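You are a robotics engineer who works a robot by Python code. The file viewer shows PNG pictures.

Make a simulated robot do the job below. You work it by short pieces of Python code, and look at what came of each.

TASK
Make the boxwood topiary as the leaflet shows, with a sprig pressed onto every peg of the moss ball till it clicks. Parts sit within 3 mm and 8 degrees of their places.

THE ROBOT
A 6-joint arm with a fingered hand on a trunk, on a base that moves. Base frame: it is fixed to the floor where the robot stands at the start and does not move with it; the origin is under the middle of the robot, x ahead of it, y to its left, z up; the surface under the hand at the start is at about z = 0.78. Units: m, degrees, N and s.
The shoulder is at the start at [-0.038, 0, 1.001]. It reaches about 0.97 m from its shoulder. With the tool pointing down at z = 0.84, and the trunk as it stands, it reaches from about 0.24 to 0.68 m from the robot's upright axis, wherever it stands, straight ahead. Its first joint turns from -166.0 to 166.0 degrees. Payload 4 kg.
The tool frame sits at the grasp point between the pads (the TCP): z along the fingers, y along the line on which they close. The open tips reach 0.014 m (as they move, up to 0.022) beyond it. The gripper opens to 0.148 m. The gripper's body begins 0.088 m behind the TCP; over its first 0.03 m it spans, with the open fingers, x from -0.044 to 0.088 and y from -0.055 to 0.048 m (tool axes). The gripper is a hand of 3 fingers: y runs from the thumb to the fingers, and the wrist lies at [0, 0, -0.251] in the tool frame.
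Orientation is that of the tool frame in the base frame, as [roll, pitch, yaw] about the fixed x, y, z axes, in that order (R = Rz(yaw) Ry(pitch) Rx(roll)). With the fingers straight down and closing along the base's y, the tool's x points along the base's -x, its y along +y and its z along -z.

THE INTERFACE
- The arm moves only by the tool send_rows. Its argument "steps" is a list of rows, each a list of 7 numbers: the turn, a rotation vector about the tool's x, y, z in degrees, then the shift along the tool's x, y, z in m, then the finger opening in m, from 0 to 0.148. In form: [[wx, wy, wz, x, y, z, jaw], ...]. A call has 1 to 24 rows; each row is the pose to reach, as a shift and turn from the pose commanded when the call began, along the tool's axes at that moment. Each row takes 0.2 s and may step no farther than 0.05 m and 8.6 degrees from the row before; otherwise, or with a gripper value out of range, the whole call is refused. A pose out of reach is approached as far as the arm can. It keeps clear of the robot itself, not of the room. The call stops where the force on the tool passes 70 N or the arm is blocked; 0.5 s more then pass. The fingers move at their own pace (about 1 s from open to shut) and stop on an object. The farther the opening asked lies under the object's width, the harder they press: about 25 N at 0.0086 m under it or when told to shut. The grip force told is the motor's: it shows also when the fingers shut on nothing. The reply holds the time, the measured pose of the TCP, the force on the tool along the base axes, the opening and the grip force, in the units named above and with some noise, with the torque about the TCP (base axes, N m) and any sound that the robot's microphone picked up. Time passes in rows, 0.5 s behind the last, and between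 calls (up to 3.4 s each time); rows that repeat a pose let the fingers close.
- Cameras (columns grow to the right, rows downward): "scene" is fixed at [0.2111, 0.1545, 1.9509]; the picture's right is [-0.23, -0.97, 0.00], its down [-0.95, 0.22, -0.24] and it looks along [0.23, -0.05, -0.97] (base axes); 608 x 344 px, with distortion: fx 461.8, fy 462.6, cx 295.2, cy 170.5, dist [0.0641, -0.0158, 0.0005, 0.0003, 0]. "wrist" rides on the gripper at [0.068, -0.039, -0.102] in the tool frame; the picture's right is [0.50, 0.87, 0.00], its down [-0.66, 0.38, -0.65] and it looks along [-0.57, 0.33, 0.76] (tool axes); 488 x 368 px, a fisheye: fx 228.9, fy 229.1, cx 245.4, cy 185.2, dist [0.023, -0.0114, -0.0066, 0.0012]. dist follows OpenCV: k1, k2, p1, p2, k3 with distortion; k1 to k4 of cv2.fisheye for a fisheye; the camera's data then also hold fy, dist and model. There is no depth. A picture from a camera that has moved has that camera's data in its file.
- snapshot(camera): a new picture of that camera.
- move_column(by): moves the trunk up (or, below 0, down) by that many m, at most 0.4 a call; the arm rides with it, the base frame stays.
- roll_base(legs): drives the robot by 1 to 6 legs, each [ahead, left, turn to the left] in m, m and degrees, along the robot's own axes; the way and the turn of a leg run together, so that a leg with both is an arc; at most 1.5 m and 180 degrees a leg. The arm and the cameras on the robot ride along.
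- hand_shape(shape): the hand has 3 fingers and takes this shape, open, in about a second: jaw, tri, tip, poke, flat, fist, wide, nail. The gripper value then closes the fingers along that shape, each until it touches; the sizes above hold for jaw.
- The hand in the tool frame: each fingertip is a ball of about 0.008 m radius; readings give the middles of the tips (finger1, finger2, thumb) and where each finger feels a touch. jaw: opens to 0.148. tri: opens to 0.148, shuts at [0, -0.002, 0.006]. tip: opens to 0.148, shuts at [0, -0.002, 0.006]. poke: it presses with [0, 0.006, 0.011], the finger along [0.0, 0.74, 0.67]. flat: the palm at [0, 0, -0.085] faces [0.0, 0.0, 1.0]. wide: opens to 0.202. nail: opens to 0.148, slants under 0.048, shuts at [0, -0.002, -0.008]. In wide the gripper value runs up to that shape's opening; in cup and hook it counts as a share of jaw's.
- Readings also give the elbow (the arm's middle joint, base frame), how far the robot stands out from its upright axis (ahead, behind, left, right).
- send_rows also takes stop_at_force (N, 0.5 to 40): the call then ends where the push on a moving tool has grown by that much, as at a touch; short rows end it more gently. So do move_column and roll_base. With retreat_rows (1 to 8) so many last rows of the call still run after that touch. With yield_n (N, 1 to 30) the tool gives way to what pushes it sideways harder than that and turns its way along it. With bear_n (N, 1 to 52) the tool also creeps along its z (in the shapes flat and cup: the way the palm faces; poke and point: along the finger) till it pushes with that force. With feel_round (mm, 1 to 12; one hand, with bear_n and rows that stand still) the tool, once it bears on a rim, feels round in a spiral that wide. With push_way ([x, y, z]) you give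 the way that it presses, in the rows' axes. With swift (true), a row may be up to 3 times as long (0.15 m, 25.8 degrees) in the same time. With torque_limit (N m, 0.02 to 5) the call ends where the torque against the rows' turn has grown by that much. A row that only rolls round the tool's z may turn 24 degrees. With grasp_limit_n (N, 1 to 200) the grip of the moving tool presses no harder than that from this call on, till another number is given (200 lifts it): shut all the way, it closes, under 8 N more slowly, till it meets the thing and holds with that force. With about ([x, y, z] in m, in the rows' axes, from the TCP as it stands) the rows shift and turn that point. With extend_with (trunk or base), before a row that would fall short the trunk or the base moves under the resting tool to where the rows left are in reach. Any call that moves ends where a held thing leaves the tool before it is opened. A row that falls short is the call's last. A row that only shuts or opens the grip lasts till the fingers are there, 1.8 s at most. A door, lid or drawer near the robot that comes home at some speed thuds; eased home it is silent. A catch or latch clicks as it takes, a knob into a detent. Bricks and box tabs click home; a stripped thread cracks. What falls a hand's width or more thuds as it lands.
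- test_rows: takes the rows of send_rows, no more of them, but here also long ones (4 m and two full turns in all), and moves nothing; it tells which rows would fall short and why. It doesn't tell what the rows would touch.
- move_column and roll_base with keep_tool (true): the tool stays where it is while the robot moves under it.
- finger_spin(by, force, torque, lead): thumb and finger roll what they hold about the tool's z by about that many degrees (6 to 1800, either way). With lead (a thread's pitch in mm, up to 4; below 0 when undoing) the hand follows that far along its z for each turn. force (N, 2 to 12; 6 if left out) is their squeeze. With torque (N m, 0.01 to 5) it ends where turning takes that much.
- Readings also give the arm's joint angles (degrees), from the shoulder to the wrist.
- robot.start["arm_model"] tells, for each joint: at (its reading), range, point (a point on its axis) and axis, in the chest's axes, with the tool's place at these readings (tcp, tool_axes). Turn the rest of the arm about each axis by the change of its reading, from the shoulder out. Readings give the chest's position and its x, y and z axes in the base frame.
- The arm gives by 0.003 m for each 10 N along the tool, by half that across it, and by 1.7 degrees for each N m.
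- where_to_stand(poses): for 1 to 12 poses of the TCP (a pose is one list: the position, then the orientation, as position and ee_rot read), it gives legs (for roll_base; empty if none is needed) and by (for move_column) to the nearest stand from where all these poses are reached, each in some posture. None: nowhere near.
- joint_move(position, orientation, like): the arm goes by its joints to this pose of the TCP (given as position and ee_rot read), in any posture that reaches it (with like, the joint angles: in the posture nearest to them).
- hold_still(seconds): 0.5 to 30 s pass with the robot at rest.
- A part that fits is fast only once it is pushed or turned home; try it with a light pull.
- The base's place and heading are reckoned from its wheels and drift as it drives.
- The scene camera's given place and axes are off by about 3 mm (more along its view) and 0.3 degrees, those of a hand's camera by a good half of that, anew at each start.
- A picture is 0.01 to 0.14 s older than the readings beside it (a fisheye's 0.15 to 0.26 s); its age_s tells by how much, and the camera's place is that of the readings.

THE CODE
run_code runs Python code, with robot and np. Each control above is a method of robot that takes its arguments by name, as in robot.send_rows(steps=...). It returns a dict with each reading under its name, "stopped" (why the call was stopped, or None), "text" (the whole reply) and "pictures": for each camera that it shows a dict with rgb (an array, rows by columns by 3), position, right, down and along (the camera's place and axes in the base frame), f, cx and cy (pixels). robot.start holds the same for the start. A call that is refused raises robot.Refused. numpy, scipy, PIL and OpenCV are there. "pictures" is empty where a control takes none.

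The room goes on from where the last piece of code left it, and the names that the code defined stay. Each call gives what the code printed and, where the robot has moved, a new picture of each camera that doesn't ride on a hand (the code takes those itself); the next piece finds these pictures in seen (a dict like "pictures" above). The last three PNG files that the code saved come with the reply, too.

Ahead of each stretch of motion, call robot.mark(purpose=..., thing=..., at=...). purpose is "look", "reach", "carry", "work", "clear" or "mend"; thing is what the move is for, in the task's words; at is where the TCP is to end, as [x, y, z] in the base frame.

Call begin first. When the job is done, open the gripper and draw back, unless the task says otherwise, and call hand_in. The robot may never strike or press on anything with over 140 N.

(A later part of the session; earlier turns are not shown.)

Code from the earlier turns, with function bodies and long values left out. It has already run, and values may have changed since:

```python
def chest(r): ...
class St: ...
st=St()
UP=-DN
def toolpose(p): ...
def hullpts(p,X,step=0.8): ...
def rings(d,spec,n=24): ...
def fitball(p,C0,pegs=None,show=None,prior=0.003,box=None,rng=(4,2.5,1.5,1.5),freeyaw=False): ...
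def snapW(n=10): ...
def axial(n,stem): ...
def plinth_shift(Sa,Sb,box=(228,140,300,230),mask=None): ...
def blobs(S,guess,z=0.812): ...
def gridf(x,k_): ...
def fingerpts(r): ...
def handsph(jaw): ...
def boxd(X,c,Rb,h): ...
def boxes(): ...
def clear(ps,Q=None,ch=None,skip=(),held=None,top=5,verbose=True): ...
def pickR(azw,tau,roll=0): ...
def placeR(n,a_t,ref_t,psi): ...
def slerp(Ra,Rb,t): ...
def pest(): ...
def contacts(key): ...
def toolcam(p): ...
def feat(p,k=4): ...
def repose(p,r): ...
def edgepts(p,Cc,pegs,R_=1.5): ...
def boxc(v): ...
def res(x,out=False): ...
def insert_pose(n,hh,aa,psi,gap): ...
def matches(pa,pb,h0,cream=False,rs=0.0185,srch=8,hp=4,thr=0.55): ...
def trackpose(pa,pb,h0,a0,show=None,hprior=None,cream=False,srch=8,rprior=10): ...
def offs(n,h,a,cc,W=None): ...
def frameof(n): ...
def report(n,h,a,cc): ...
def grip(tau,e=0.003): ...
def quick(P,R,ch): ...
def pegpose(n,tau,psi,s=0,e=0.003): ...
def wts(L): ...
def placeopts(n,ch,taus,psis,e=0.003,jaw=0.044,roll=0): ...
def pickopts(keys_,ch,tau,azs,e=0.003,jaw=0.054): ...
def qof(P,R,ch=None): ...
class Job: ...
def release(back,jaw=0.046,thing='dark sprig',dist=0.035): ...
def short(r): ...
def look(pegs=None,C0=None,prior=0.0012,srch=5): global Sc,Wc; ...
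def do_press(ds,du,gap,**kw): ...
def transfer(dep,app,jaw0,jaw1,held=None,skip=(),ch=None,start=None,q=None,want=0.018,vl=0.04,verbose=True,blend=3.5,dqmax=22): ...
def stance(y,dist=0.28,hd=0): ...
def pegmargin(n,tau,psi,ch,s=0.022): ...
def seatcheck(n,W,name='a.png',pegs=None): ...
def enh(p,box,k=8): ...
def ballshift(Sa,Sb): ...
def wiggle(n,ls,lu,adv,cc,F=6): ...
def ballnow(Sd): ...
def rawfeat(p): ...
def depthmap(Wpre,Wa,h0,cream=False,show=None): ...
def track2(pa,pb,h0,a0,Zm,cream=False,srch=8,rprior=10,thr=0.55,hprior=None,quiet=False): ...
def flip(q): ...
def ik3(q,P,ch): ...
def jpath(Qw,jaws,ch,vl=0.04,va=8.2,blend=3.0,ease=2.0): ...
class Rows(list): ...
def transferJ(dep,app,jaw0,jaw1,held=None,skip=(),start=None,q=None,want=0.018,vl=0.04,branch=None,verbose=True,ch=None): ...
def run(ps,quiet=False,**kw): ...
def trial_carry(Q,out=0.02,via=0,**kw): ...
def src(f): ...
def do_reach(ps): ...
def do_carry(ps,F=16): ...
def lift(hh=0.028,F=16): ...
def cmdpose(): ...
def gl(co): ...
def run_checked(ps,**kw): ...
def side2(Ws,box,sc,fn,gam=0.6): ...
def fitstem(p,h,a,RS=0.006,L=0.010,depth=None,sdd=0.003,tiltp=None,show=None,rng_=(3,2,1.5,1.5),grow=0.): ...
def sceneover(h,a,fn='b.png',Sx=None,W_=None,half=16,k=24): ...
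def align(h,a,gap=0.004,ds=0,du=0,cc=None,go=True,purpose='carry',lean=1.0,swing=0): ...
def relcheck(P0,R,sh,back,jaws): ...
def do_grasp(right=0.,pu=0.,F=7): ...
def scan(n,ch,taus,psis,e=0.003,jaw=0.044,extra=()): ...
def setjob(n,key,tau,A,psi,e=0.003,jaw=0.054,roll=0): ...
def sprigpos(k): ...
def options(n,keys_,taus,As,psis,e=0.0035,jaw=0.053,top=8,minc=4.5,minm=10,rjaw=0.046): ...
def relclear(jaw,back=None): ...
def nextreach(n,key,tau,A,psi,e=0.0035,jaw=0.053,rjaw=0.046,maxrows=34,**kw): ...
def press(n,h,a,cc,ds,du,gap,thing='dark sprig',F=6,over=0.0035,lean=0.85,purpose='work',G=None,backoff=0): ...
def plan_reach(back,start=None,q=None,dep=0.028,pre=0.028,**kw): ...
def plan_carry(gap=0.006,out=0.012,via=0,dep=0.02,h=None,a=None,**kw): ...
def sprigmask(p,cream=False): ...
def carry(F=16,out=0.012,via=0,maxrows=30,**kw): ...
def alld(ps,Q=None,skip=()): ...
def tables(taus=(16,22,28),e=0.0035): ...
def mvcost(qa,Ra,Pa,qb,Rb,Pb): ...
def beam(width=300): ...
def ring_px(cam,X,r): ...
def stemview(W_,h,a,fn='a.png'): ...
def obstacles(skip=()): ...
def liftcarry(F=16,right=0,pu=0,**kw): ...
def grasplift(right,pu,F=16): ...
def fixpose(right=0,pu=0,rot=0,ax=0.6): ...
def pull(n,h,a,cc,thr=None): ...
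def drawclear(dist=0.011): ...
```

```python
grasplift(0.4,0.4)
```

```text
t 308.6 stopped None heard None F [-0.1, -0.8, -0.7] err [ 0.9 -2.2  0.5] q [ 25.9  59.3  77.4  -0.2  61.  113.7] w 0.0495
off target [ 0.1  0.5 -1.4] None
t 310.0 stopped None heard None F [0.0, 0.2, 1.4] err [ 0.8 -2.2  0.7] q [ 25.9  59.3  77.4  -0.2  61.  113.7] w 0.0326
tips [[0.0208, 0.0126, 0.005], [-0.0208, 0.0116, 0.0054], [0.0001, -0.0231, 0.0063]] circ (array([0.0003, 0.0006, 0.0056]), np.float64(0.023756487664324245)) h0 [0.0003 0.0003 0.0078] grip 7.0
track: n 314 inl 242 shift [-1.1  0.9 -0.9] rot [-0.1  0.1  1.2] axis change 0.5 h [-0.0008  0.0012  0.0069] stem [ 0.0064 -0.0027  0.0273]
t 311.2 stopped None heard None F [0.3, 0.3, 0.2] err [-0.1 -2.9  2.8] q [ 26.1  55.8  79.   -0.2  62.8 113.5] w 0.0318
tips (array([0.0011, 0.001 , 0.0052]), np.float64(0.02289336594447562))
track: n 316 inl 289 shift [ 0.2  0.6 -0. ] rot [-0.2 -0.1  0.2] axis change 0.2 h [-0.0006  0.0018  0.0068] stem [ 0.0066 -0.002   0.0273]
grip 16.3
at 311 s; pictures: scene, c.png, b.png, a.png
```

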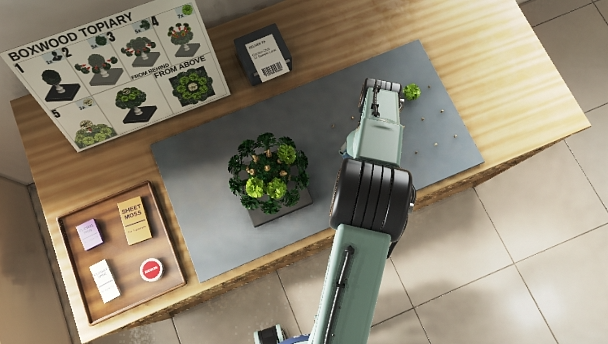

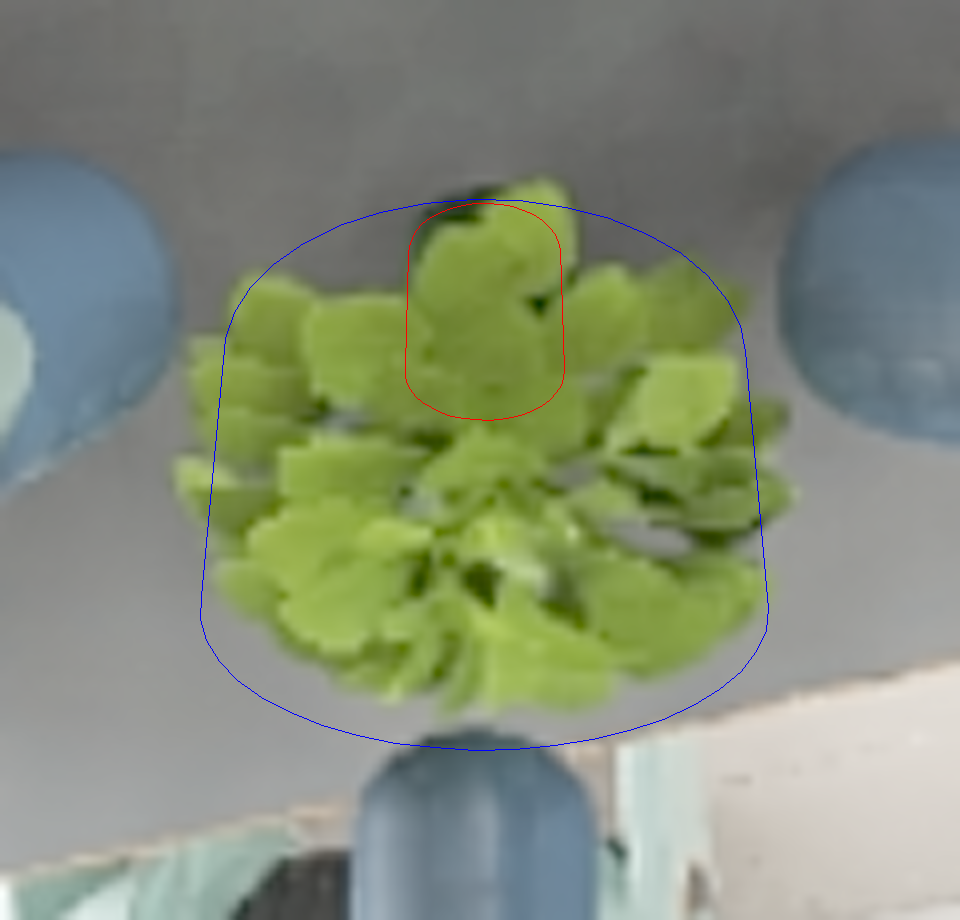

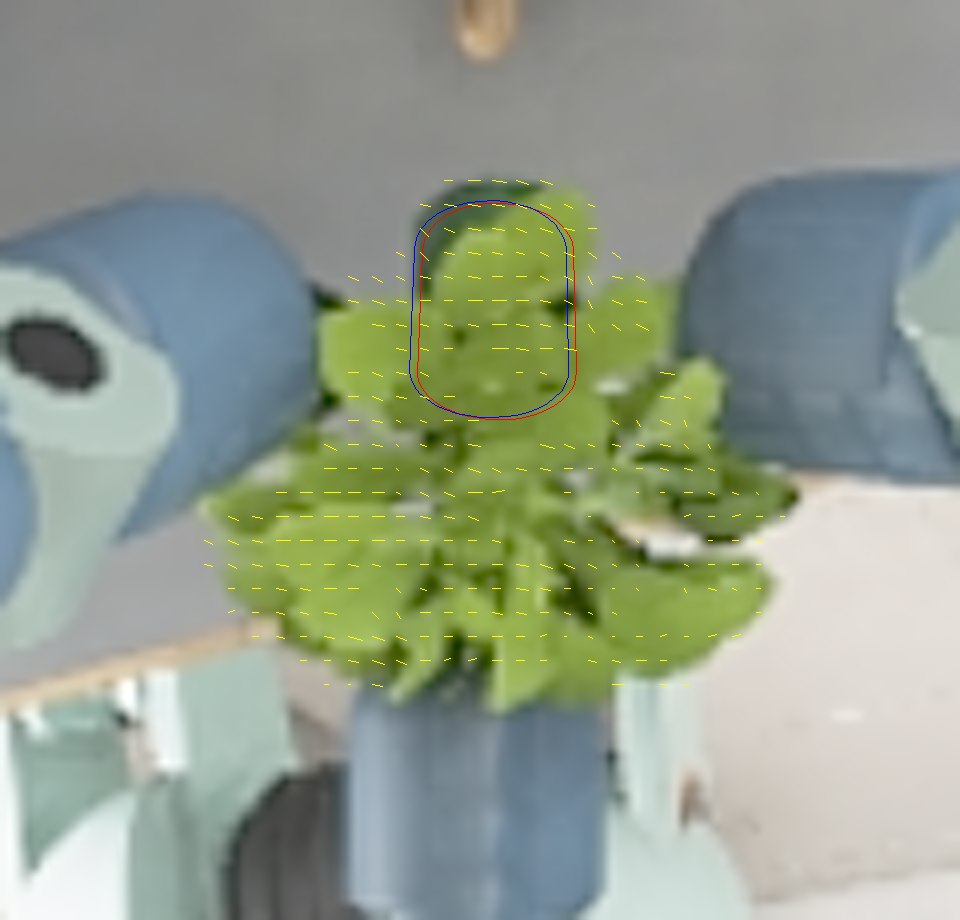

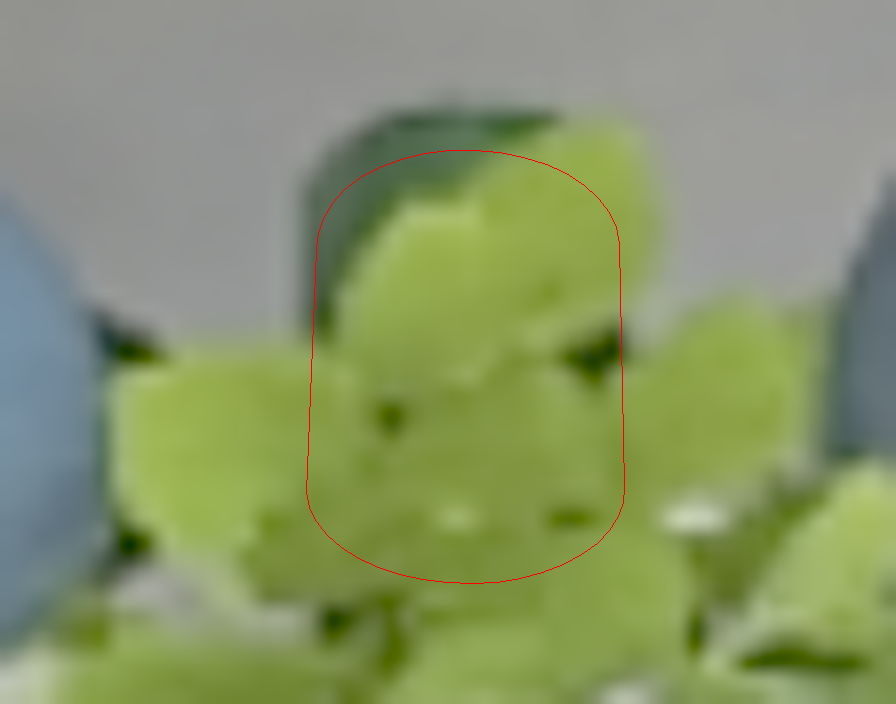

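```python
fixpose(-0.2,1.5,0.1,ax=0.4)
carry(via=UP*0.0,out=0.012)
```

```text
h [0.     0.0012 0.0081]
bow (0.025, 0, 1, 1) mid clearance 26 rows [9] margins [134.  63.  46. 126.  42.  59.] end [ 29.  32. 101.  38.  73.  69.]
clear mm: [('sU0', 20.3, 'row8/s43'), ('sU2', 20.3, 'row8/s43'), ('sL3', 24.1, 'row6/s44'), ('ball', 28.0, 'row8/s44')]
cuts [11]
  q [ 28.  34. 101.  38.  72.  69.] err [ 0.7 -2.4  0.5] 0.2 None None
t 313.7 stopped None heard None F [0.4, -0.7, 0.2] err [ 0.7 -2.4  0.5] q [ 28.3  33.5 101.1  38.5  71.9  69.3] w 0.0321
ball [0.4658 0.1596 0.9417] d mm [ 1.   0.9 -1.2] sd [0.11 0.26 0.27] n 151 ['T', 'U1', 'U3', 'U4'] rms px 0.34 grow 0.31 dyaw -0.0
tips (array([0.0011, 0.001 , 0.0053]), np.float64(0.02289984800314942))
track: n 203 inl 125 shift [0.4 0.2 0.2] rot [-0.1  0.  -0.8] axis change 0.2 h [0.0005 0.0013 0.0082] stem [ 0.0077 -0.0026  0.0286]
at grasp: gap 9.6 side 1.0 up -0.7 | lean side 0.2 up 0.1
tracked:  gap 9.4 side 1.3 up -0.9 | lean side 0.3 up -0.1
tracked vs model ball: gap 7.6 side 1.7 up -0.8 | lean side 0.3 up -0.1
picture right = side 0.34 up -0.94 ; toward camera = side 0.94 up 0.34
grip 15.7
at 314 s; pictures: scene, a.png, b.png
```

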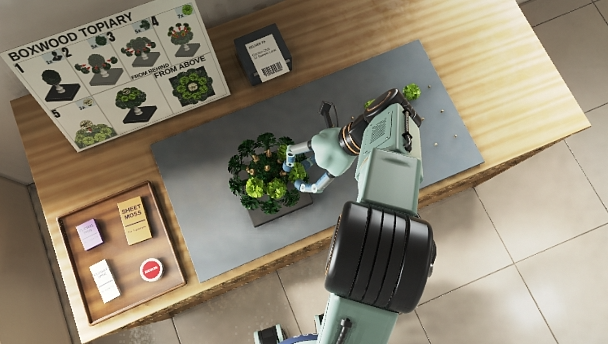

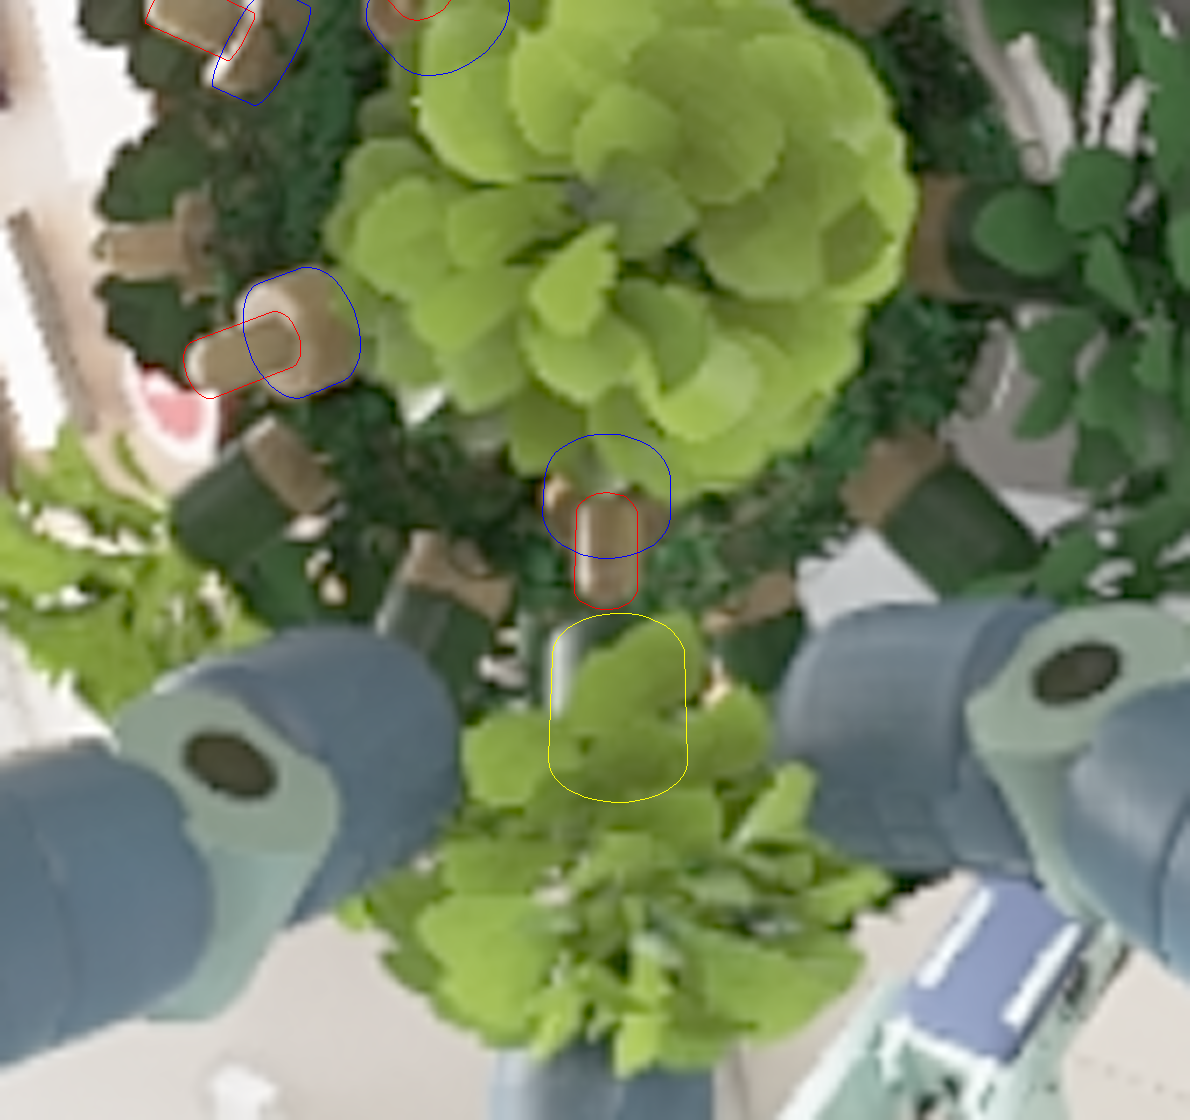

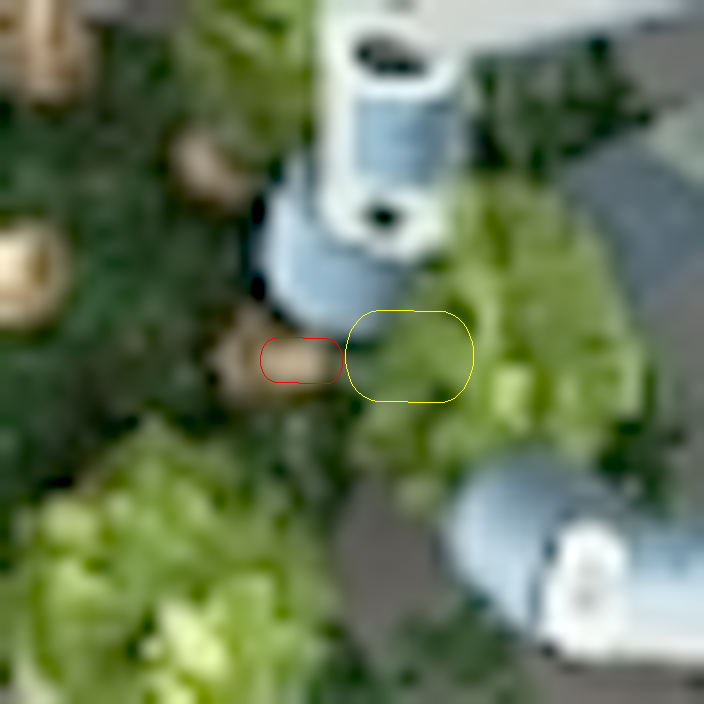

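```python
do_press(-1.2,0.5,8.8,F=7,lean=0.6,over=0.0055)
```

```text
press: turned 0.2 tips [[0.0208, 0.0126, 0.005], [-0.0189, 0.0122, 0.0051], [0.0004, -0.0219, 0.0057]] grip 16.4 ['stopped in row 12'] 12
  seat gap 1.7 side 0.3 up -0.1 | F out 1.9 side -0.9 up 0.6 | heard snap | stopped True
pull: moved 0.2 mm ['stopped in row 7']
  seat gap 1.8 side 0.2 up -0.4 | F out -1.1 side -0.9 up 1.7 | heard None | stopped True
HOME ['L3', 'L4', 'L2', 'L1', 'L0', 'L6', 'L5', 'L7', 'L8', 'L9', 'U6', 'U2', 'U0', 'U1']
plinth corners px [(-3.99, -4.33, 0.916), (0.32, -0.8, 0.965), None, (0.45, -0.95, 0.923)]
at 319 s; pictures: scene, a.png, b.png
```

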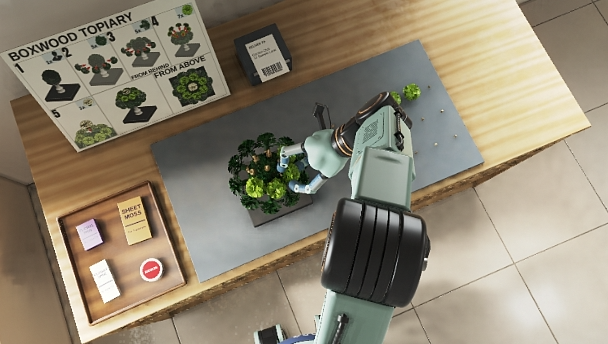

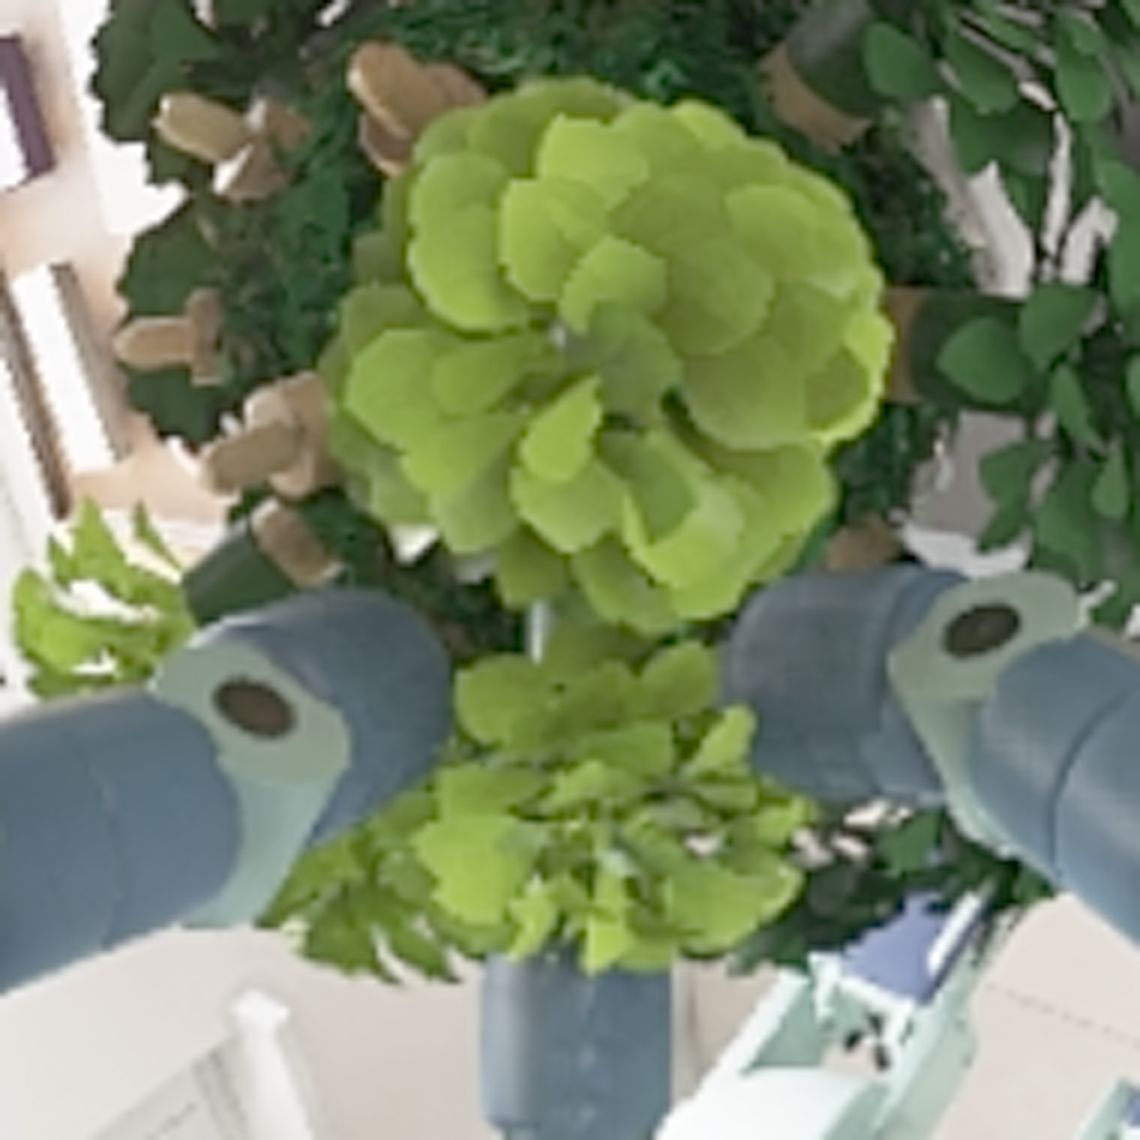

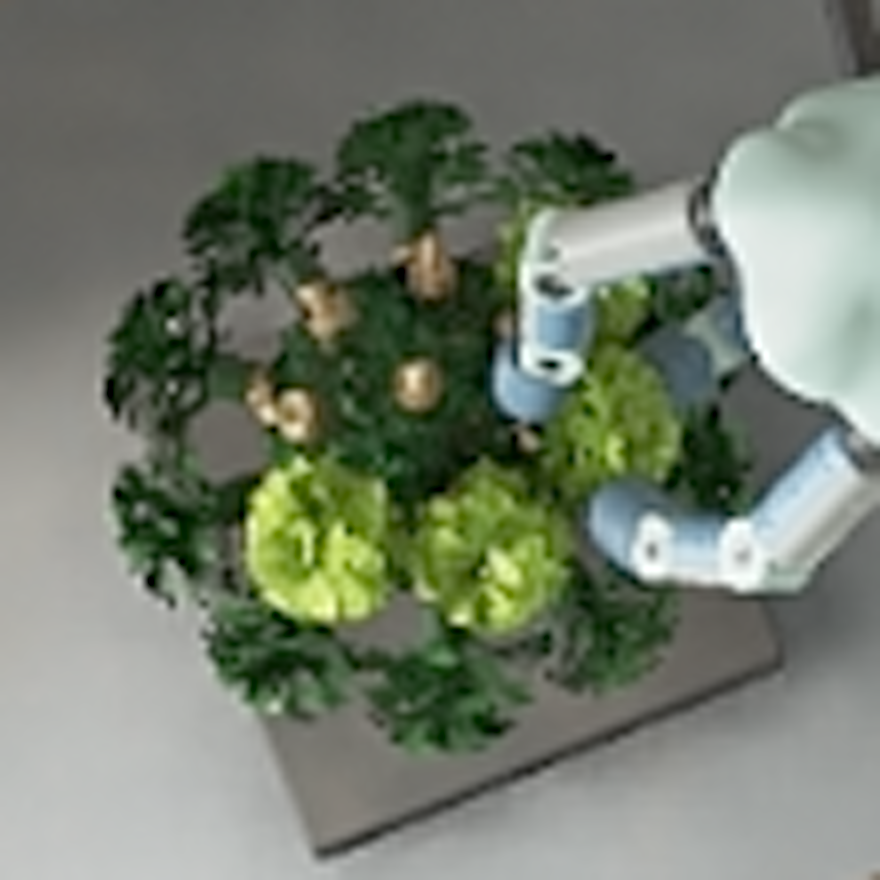

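```python
placeopts('U3',chest(st.r),(26,28),(-60,-55,-50,-45,-40,-35),jaw=0.043)
nextreach('U3',(2,2),27,72,-46,e=0.003,jaw=0.049,rjaw=0.043)
```

```text
U3 tau 26   12/14   15/14   18/12    20/9    23/7    25/4
U3 tau 28   13/13   16/14   19/11    22/9    25/7    28/4
release [[('sU1', 2.2), ('sU0', 10.1)], [('sU1', 2.8), ('sU2', 10.6)], [('sU1', 7.0), ('sU2', 13.1)], [('sU1', 20.6), ('sU2', 23.8)]]
q pick [ 17.  73.  47. -30.  60.  47.] q place [ -2.  48.  67. -11.  89.  -0.] clear mm: [('mat', 8.6, 'row0/s0'), ('(2, 3)', 11.8, 'row0/s12'), ('(1, 2)', 37.1, 'row0/s24')]
bow (0, 0, 1, 1) mid clearance 18 rows [15] margins [135.  48.  47. 128.  40. 102.] end [ 16.  70.  49. -30.  61.  47.]
clear mm: [('(2, 2)', 18.3, 'row14/s0'), ('sU2', 18.3, 'row2/s24'), ('sU1', 23.3, 'row0/s12'), ('mat', 33.5, 'row14/s0')]
released None None [0.0, 0.3, 0.0] None
  q [ 16.  70.  48. -29.  62.  47.] err [ 0.9 -1.9  0.5] 0.3 None None
t 324.0 stopped None heard None F [-0.3, -0.4, -0.3] err [ 0.9 -1.9  0.5] q [ 16.4  70.5  47.6 -29.3  61.8  46.7] w 0.0488
[[ 1.0983 -1.8275  0.6341]
 [-0.4771 -1.8115  2.4888]
 [ 0.7838 -1.9073  0.4445]]
at 324 s; pictures: scene, c.png, b.png
```

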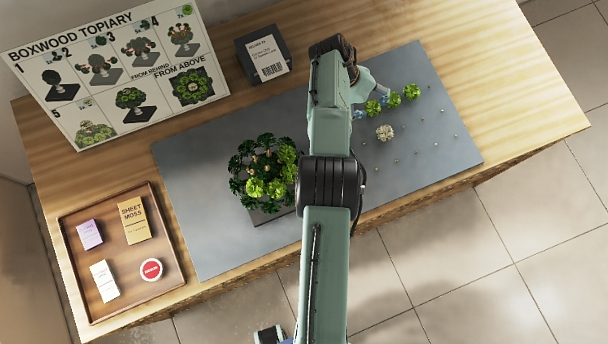

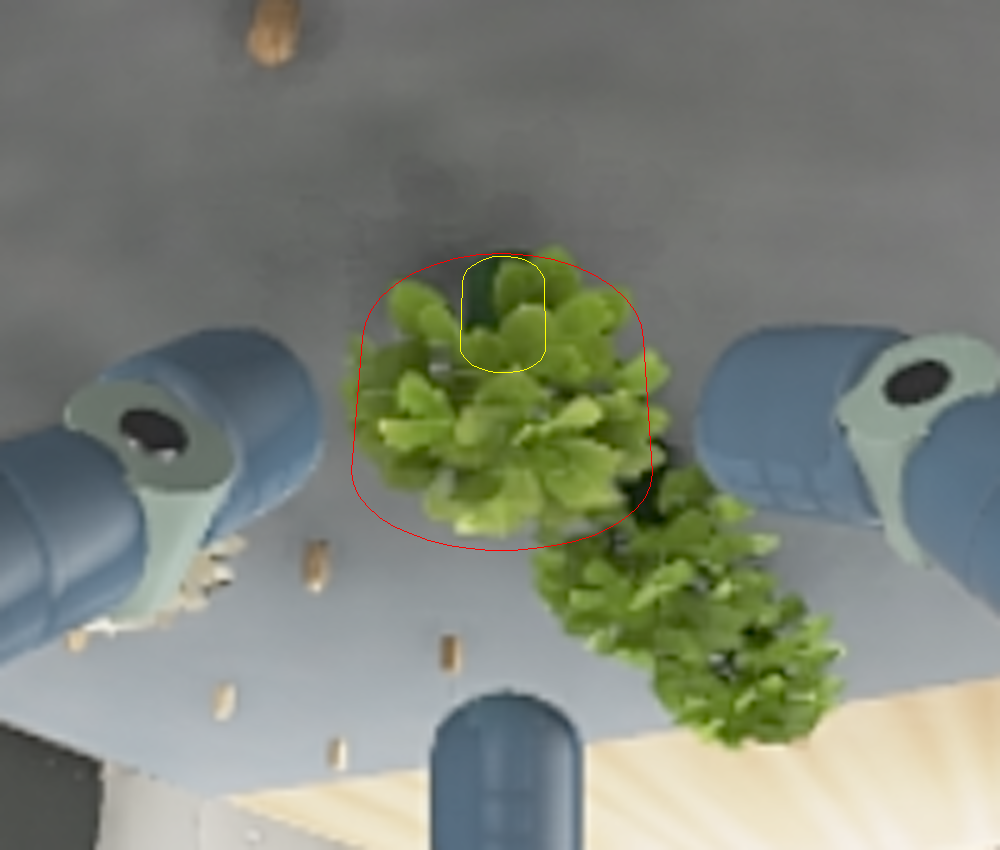

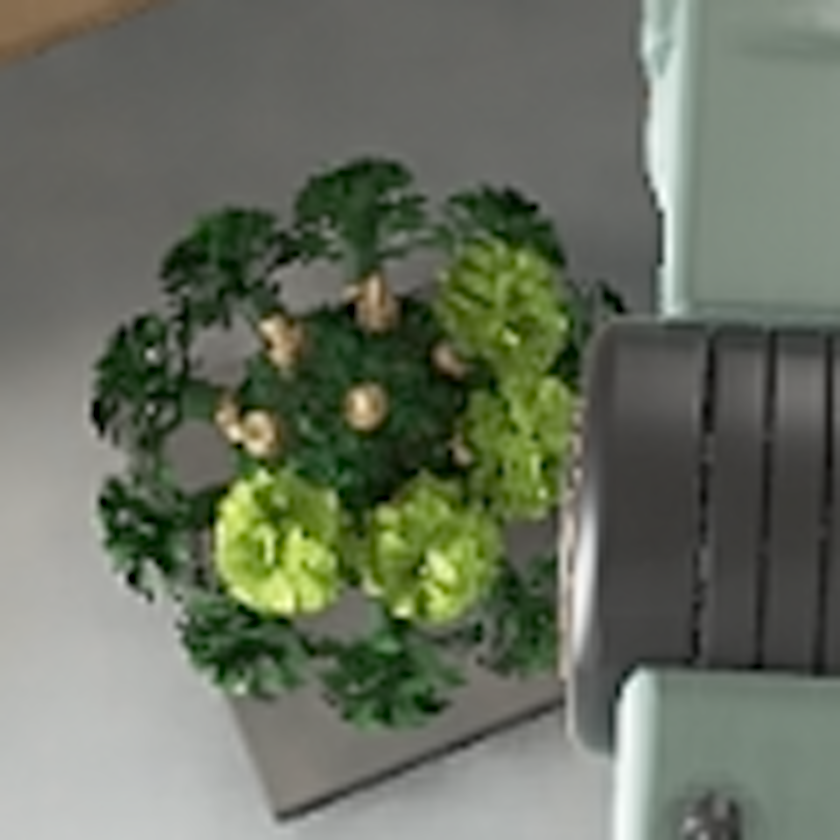

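```python
grasplift(0.4,0.4)
```

```text
t 325.5 stopped None heard None F [0.0, 0.0, -0.4] err [-0.2 -3.5  0.9] q [ 17.4  73.5  45.9 -29.7  60.2  46.5] w 0.0488
off target [-0.6 -1.8 -0.2] None
t 326.7 stopped None heard None F [-0.1, -0.4, -0.5] err [-0.2 -3.4  1.2] q [ 17.4  73.4  46.  -29.7  60.2  46.5] w 0.032
tips [[0.0207, 0.0118, 0.0064], [-0.0195, 0.0112, 0.0051], [-0.0009, -0.0225, 0.0058]] circ (array([0.0008, 0.0004, 0.0058]), np.float64(0.022968922143240488)) h0 [ 0.0018 -0.0008  0.008 ] grip 4.8
track: n 363 inl 304 shift [-0.5 -0.5 -0.1] rot [1.3 0.7 2. ] axis change 1.2 h [ 0.0013 -0.0013  0.0079] stem [ 0.0103 -0.0063  0.0273]
t 327.9 stopped None heard None F [-0.1, 0.7, 0.2] err [-0.7 -2.7  0.8] q [ 17.4  69.9  48.7 -29.5  60.9  46.1] w 0.0307
tips (array([0.0004, 0.0001, 0.0056]), np.float64(0.022558758690334687))
track: n 311 inl 267 shift [-0.3  0.4 -0.3] rot [-0.7 -1.1  1.5] axis change 1.5 h [ 0.001  -0.0009  0.0076] stem [ 0.0098 -0.0055  0.0272]
grip 11.3
at 328 s; pictures: scene, c.png, b.png, a.png
```

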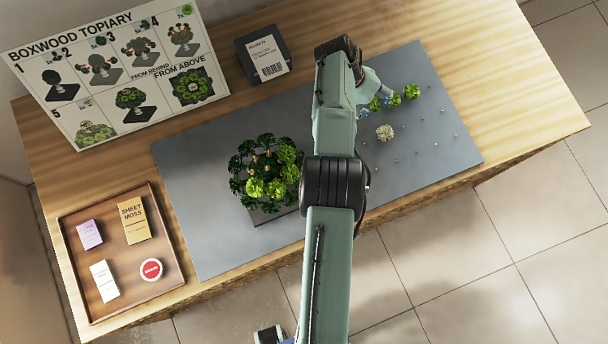

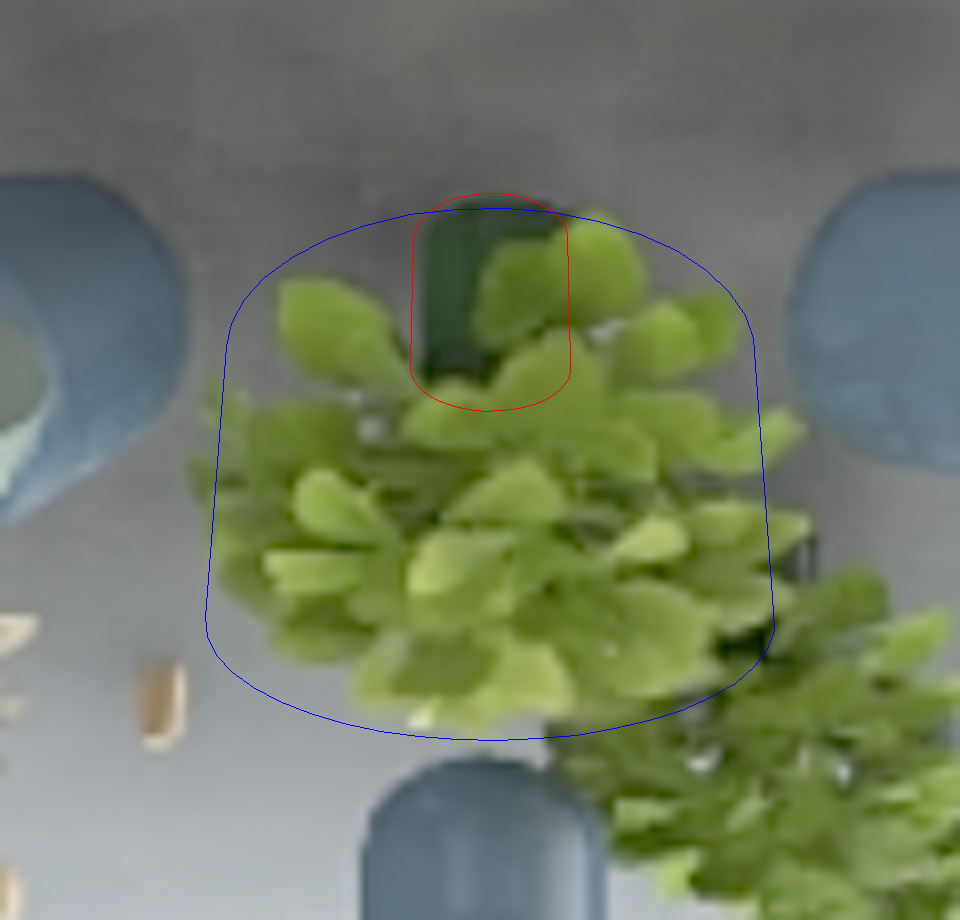

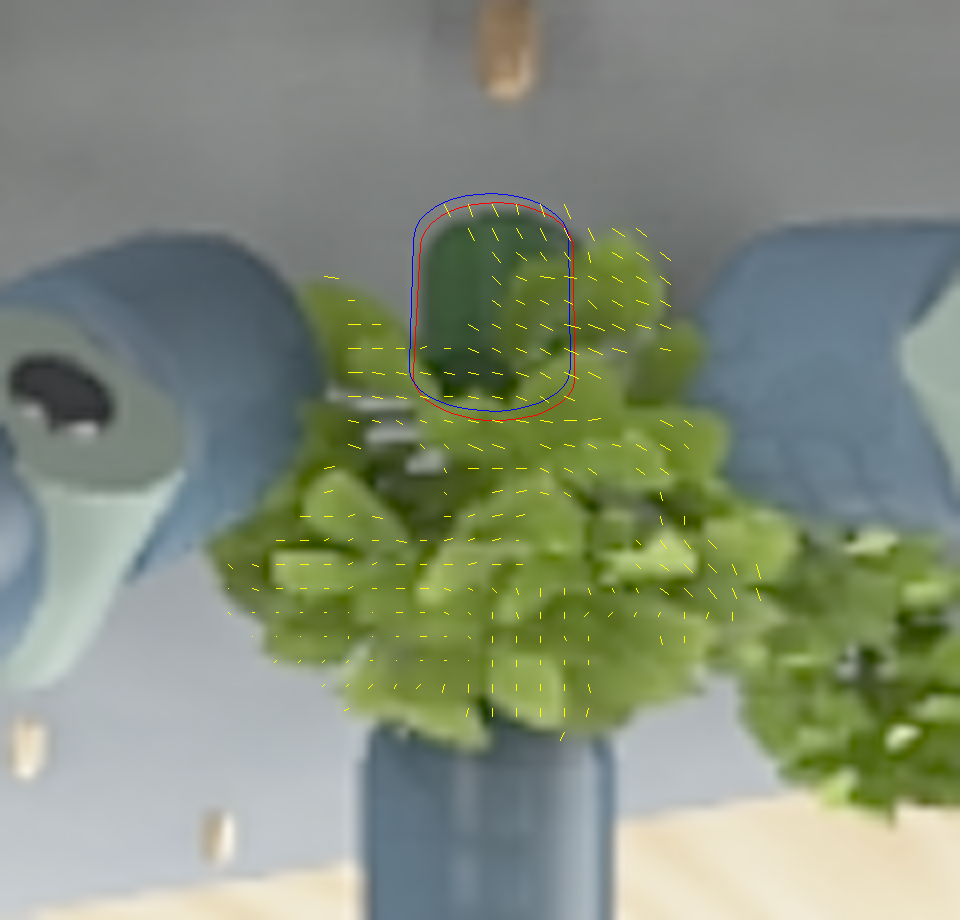

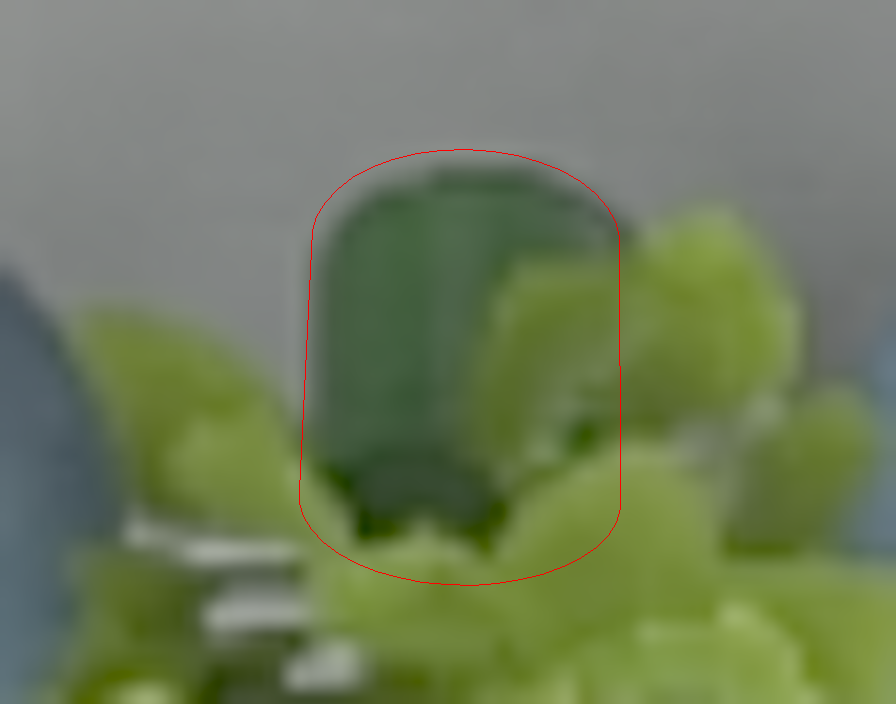

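```python
fixpose(0.7,-1.0,0.2,ax=0.3)
carry(via=UP*0.0,out=0.012)
```

```text
h [ 0.0007 -0.0001  0.0068]
bow (0, 0, 1, 1) mid clearance 21 rows [12] margins [147.  49.  48. 135.  18. 126.] end [ -2.  52.  57. -12.  96.  -2.]
clear mm: [('sU2', 20.3, 'row11/s43'), ('sL5', 21.1, 'row8/s44'), ('ball', 28.0, 'row11/s44'), ('sL6', 30.5, 'row9/s0')]
cuts [14]
  q [ -2.  51.  61. -12.  94.  -1.] err [-0.6 -3.   0.1] 0.4 None None
t 331.0 stopped None heard None F [0.0, 0.1, 0.5] err [-0.6 -3.   0.1] q [ -1.8  50.8  60.9 -11.8  94.2  -1.2] w 0.0306
ball [0.4638 0.1601 0.9429] d mm [-1.   1.4 -0. ] sd [0.2  0.19 0.45] n 133 ['T', 'U3', 'U4', 'U5'] rms px 0.49 grow 0.26 dyaw 0.0
tips (array([0.    , 0.0006, 0.005 ]), np.float64(0.02266103737962351))
track: n 168 inl 114 shift [0.4 0.3 0.1] rot [ 0.9 -0.  -0.1] axis change 0.8 h [0.0011 0.0002 0.007 ] stem [ 0.01   -0.0045  0.0265]
at grasp: gap 7.7 side -3.8 up -0.6 | lean side -0.2 up -0.1
tracked:  gap 7.5 side -3.5 up -0.6 | lean side 0.0 up -0.9
tracked vs model ball: gap 6.5 side -2.5 up 0.4 | lean side 0.0 up -0.9
picture right = side 0.68 up -0.73 ; toward camera = side 0.73 up 0.69
grip 11.7
at 331 s; pictures: scene, a.png, b.png
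```

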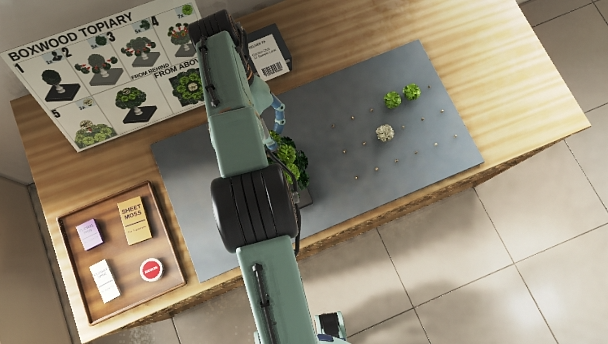

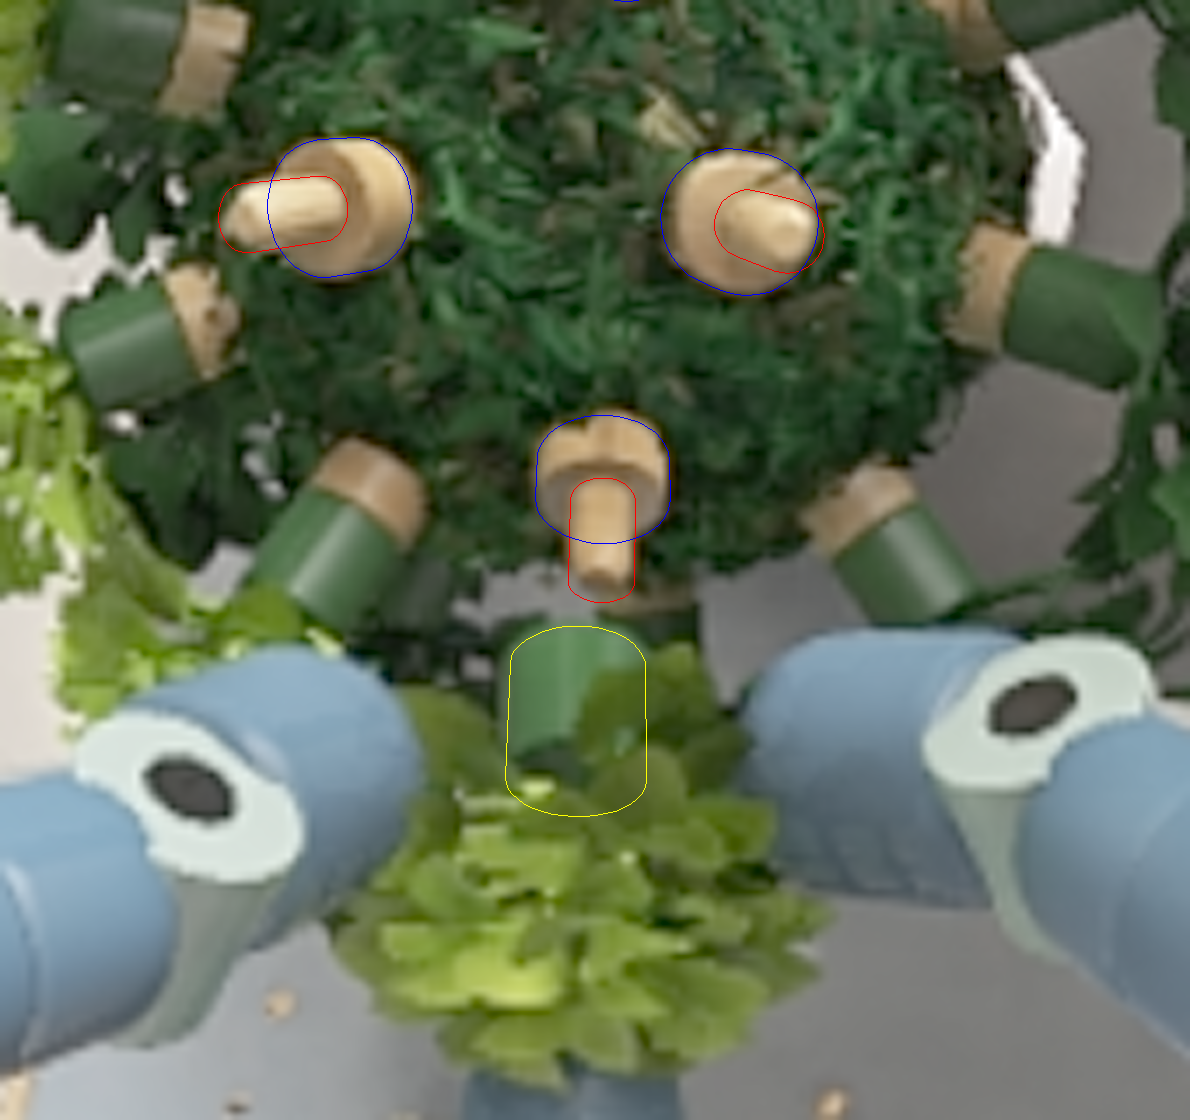

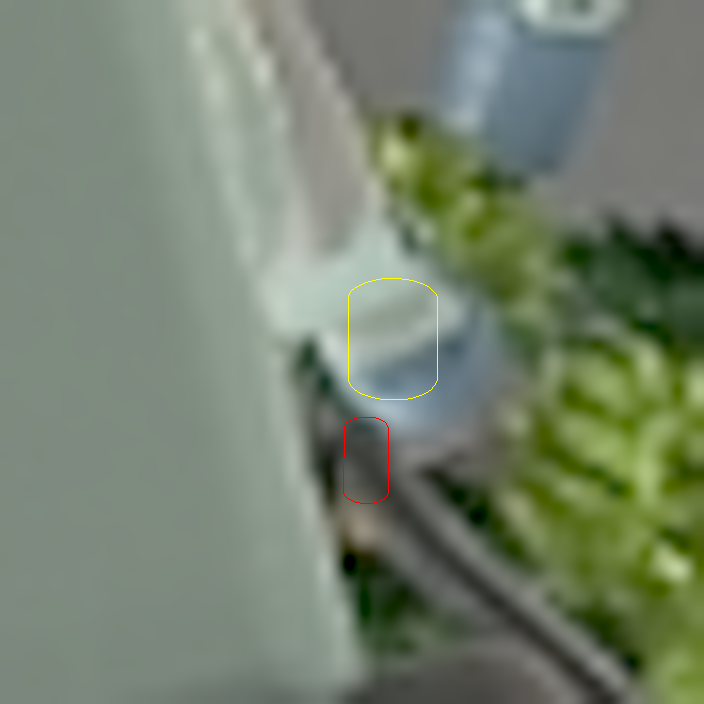

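```python
do_press(3.2,0.3,7.3,F=7,lean=0.6,over=0.0055)
```

```text
press: turned 0.5 tips [[0.0188, 0.0124, 0.0056], [-0.0193, 0.0118, 0.0047], [-0.0005, -0.0212, 0.0045]] grip 16.0 ['stopped in row 12'] 12
  seat gap 2.8 side 0.8 up -0.3 | F out 1.1 side -0.4 up 0.3 | heard snap | stopped True
pull: moved 0.4 mm ['stopped in row 3']
  seat gap 3.2 side 0.9 up -0.2 | F out 0.1 side -0.3 up 0.5 | heard None | stopped True
HOME ['L3', 'L4', 'L2', 'L1', 'L0', 'L6', 'L5', 'L7', 'L8', 'L9', 'U6', 'U2', 'U0', 'U1', 'U3']
plinth corners px [None, None, None, (-0.39, -0.43, 0.913)]
at 335 s; pictures: scene, a.png, b.png
```

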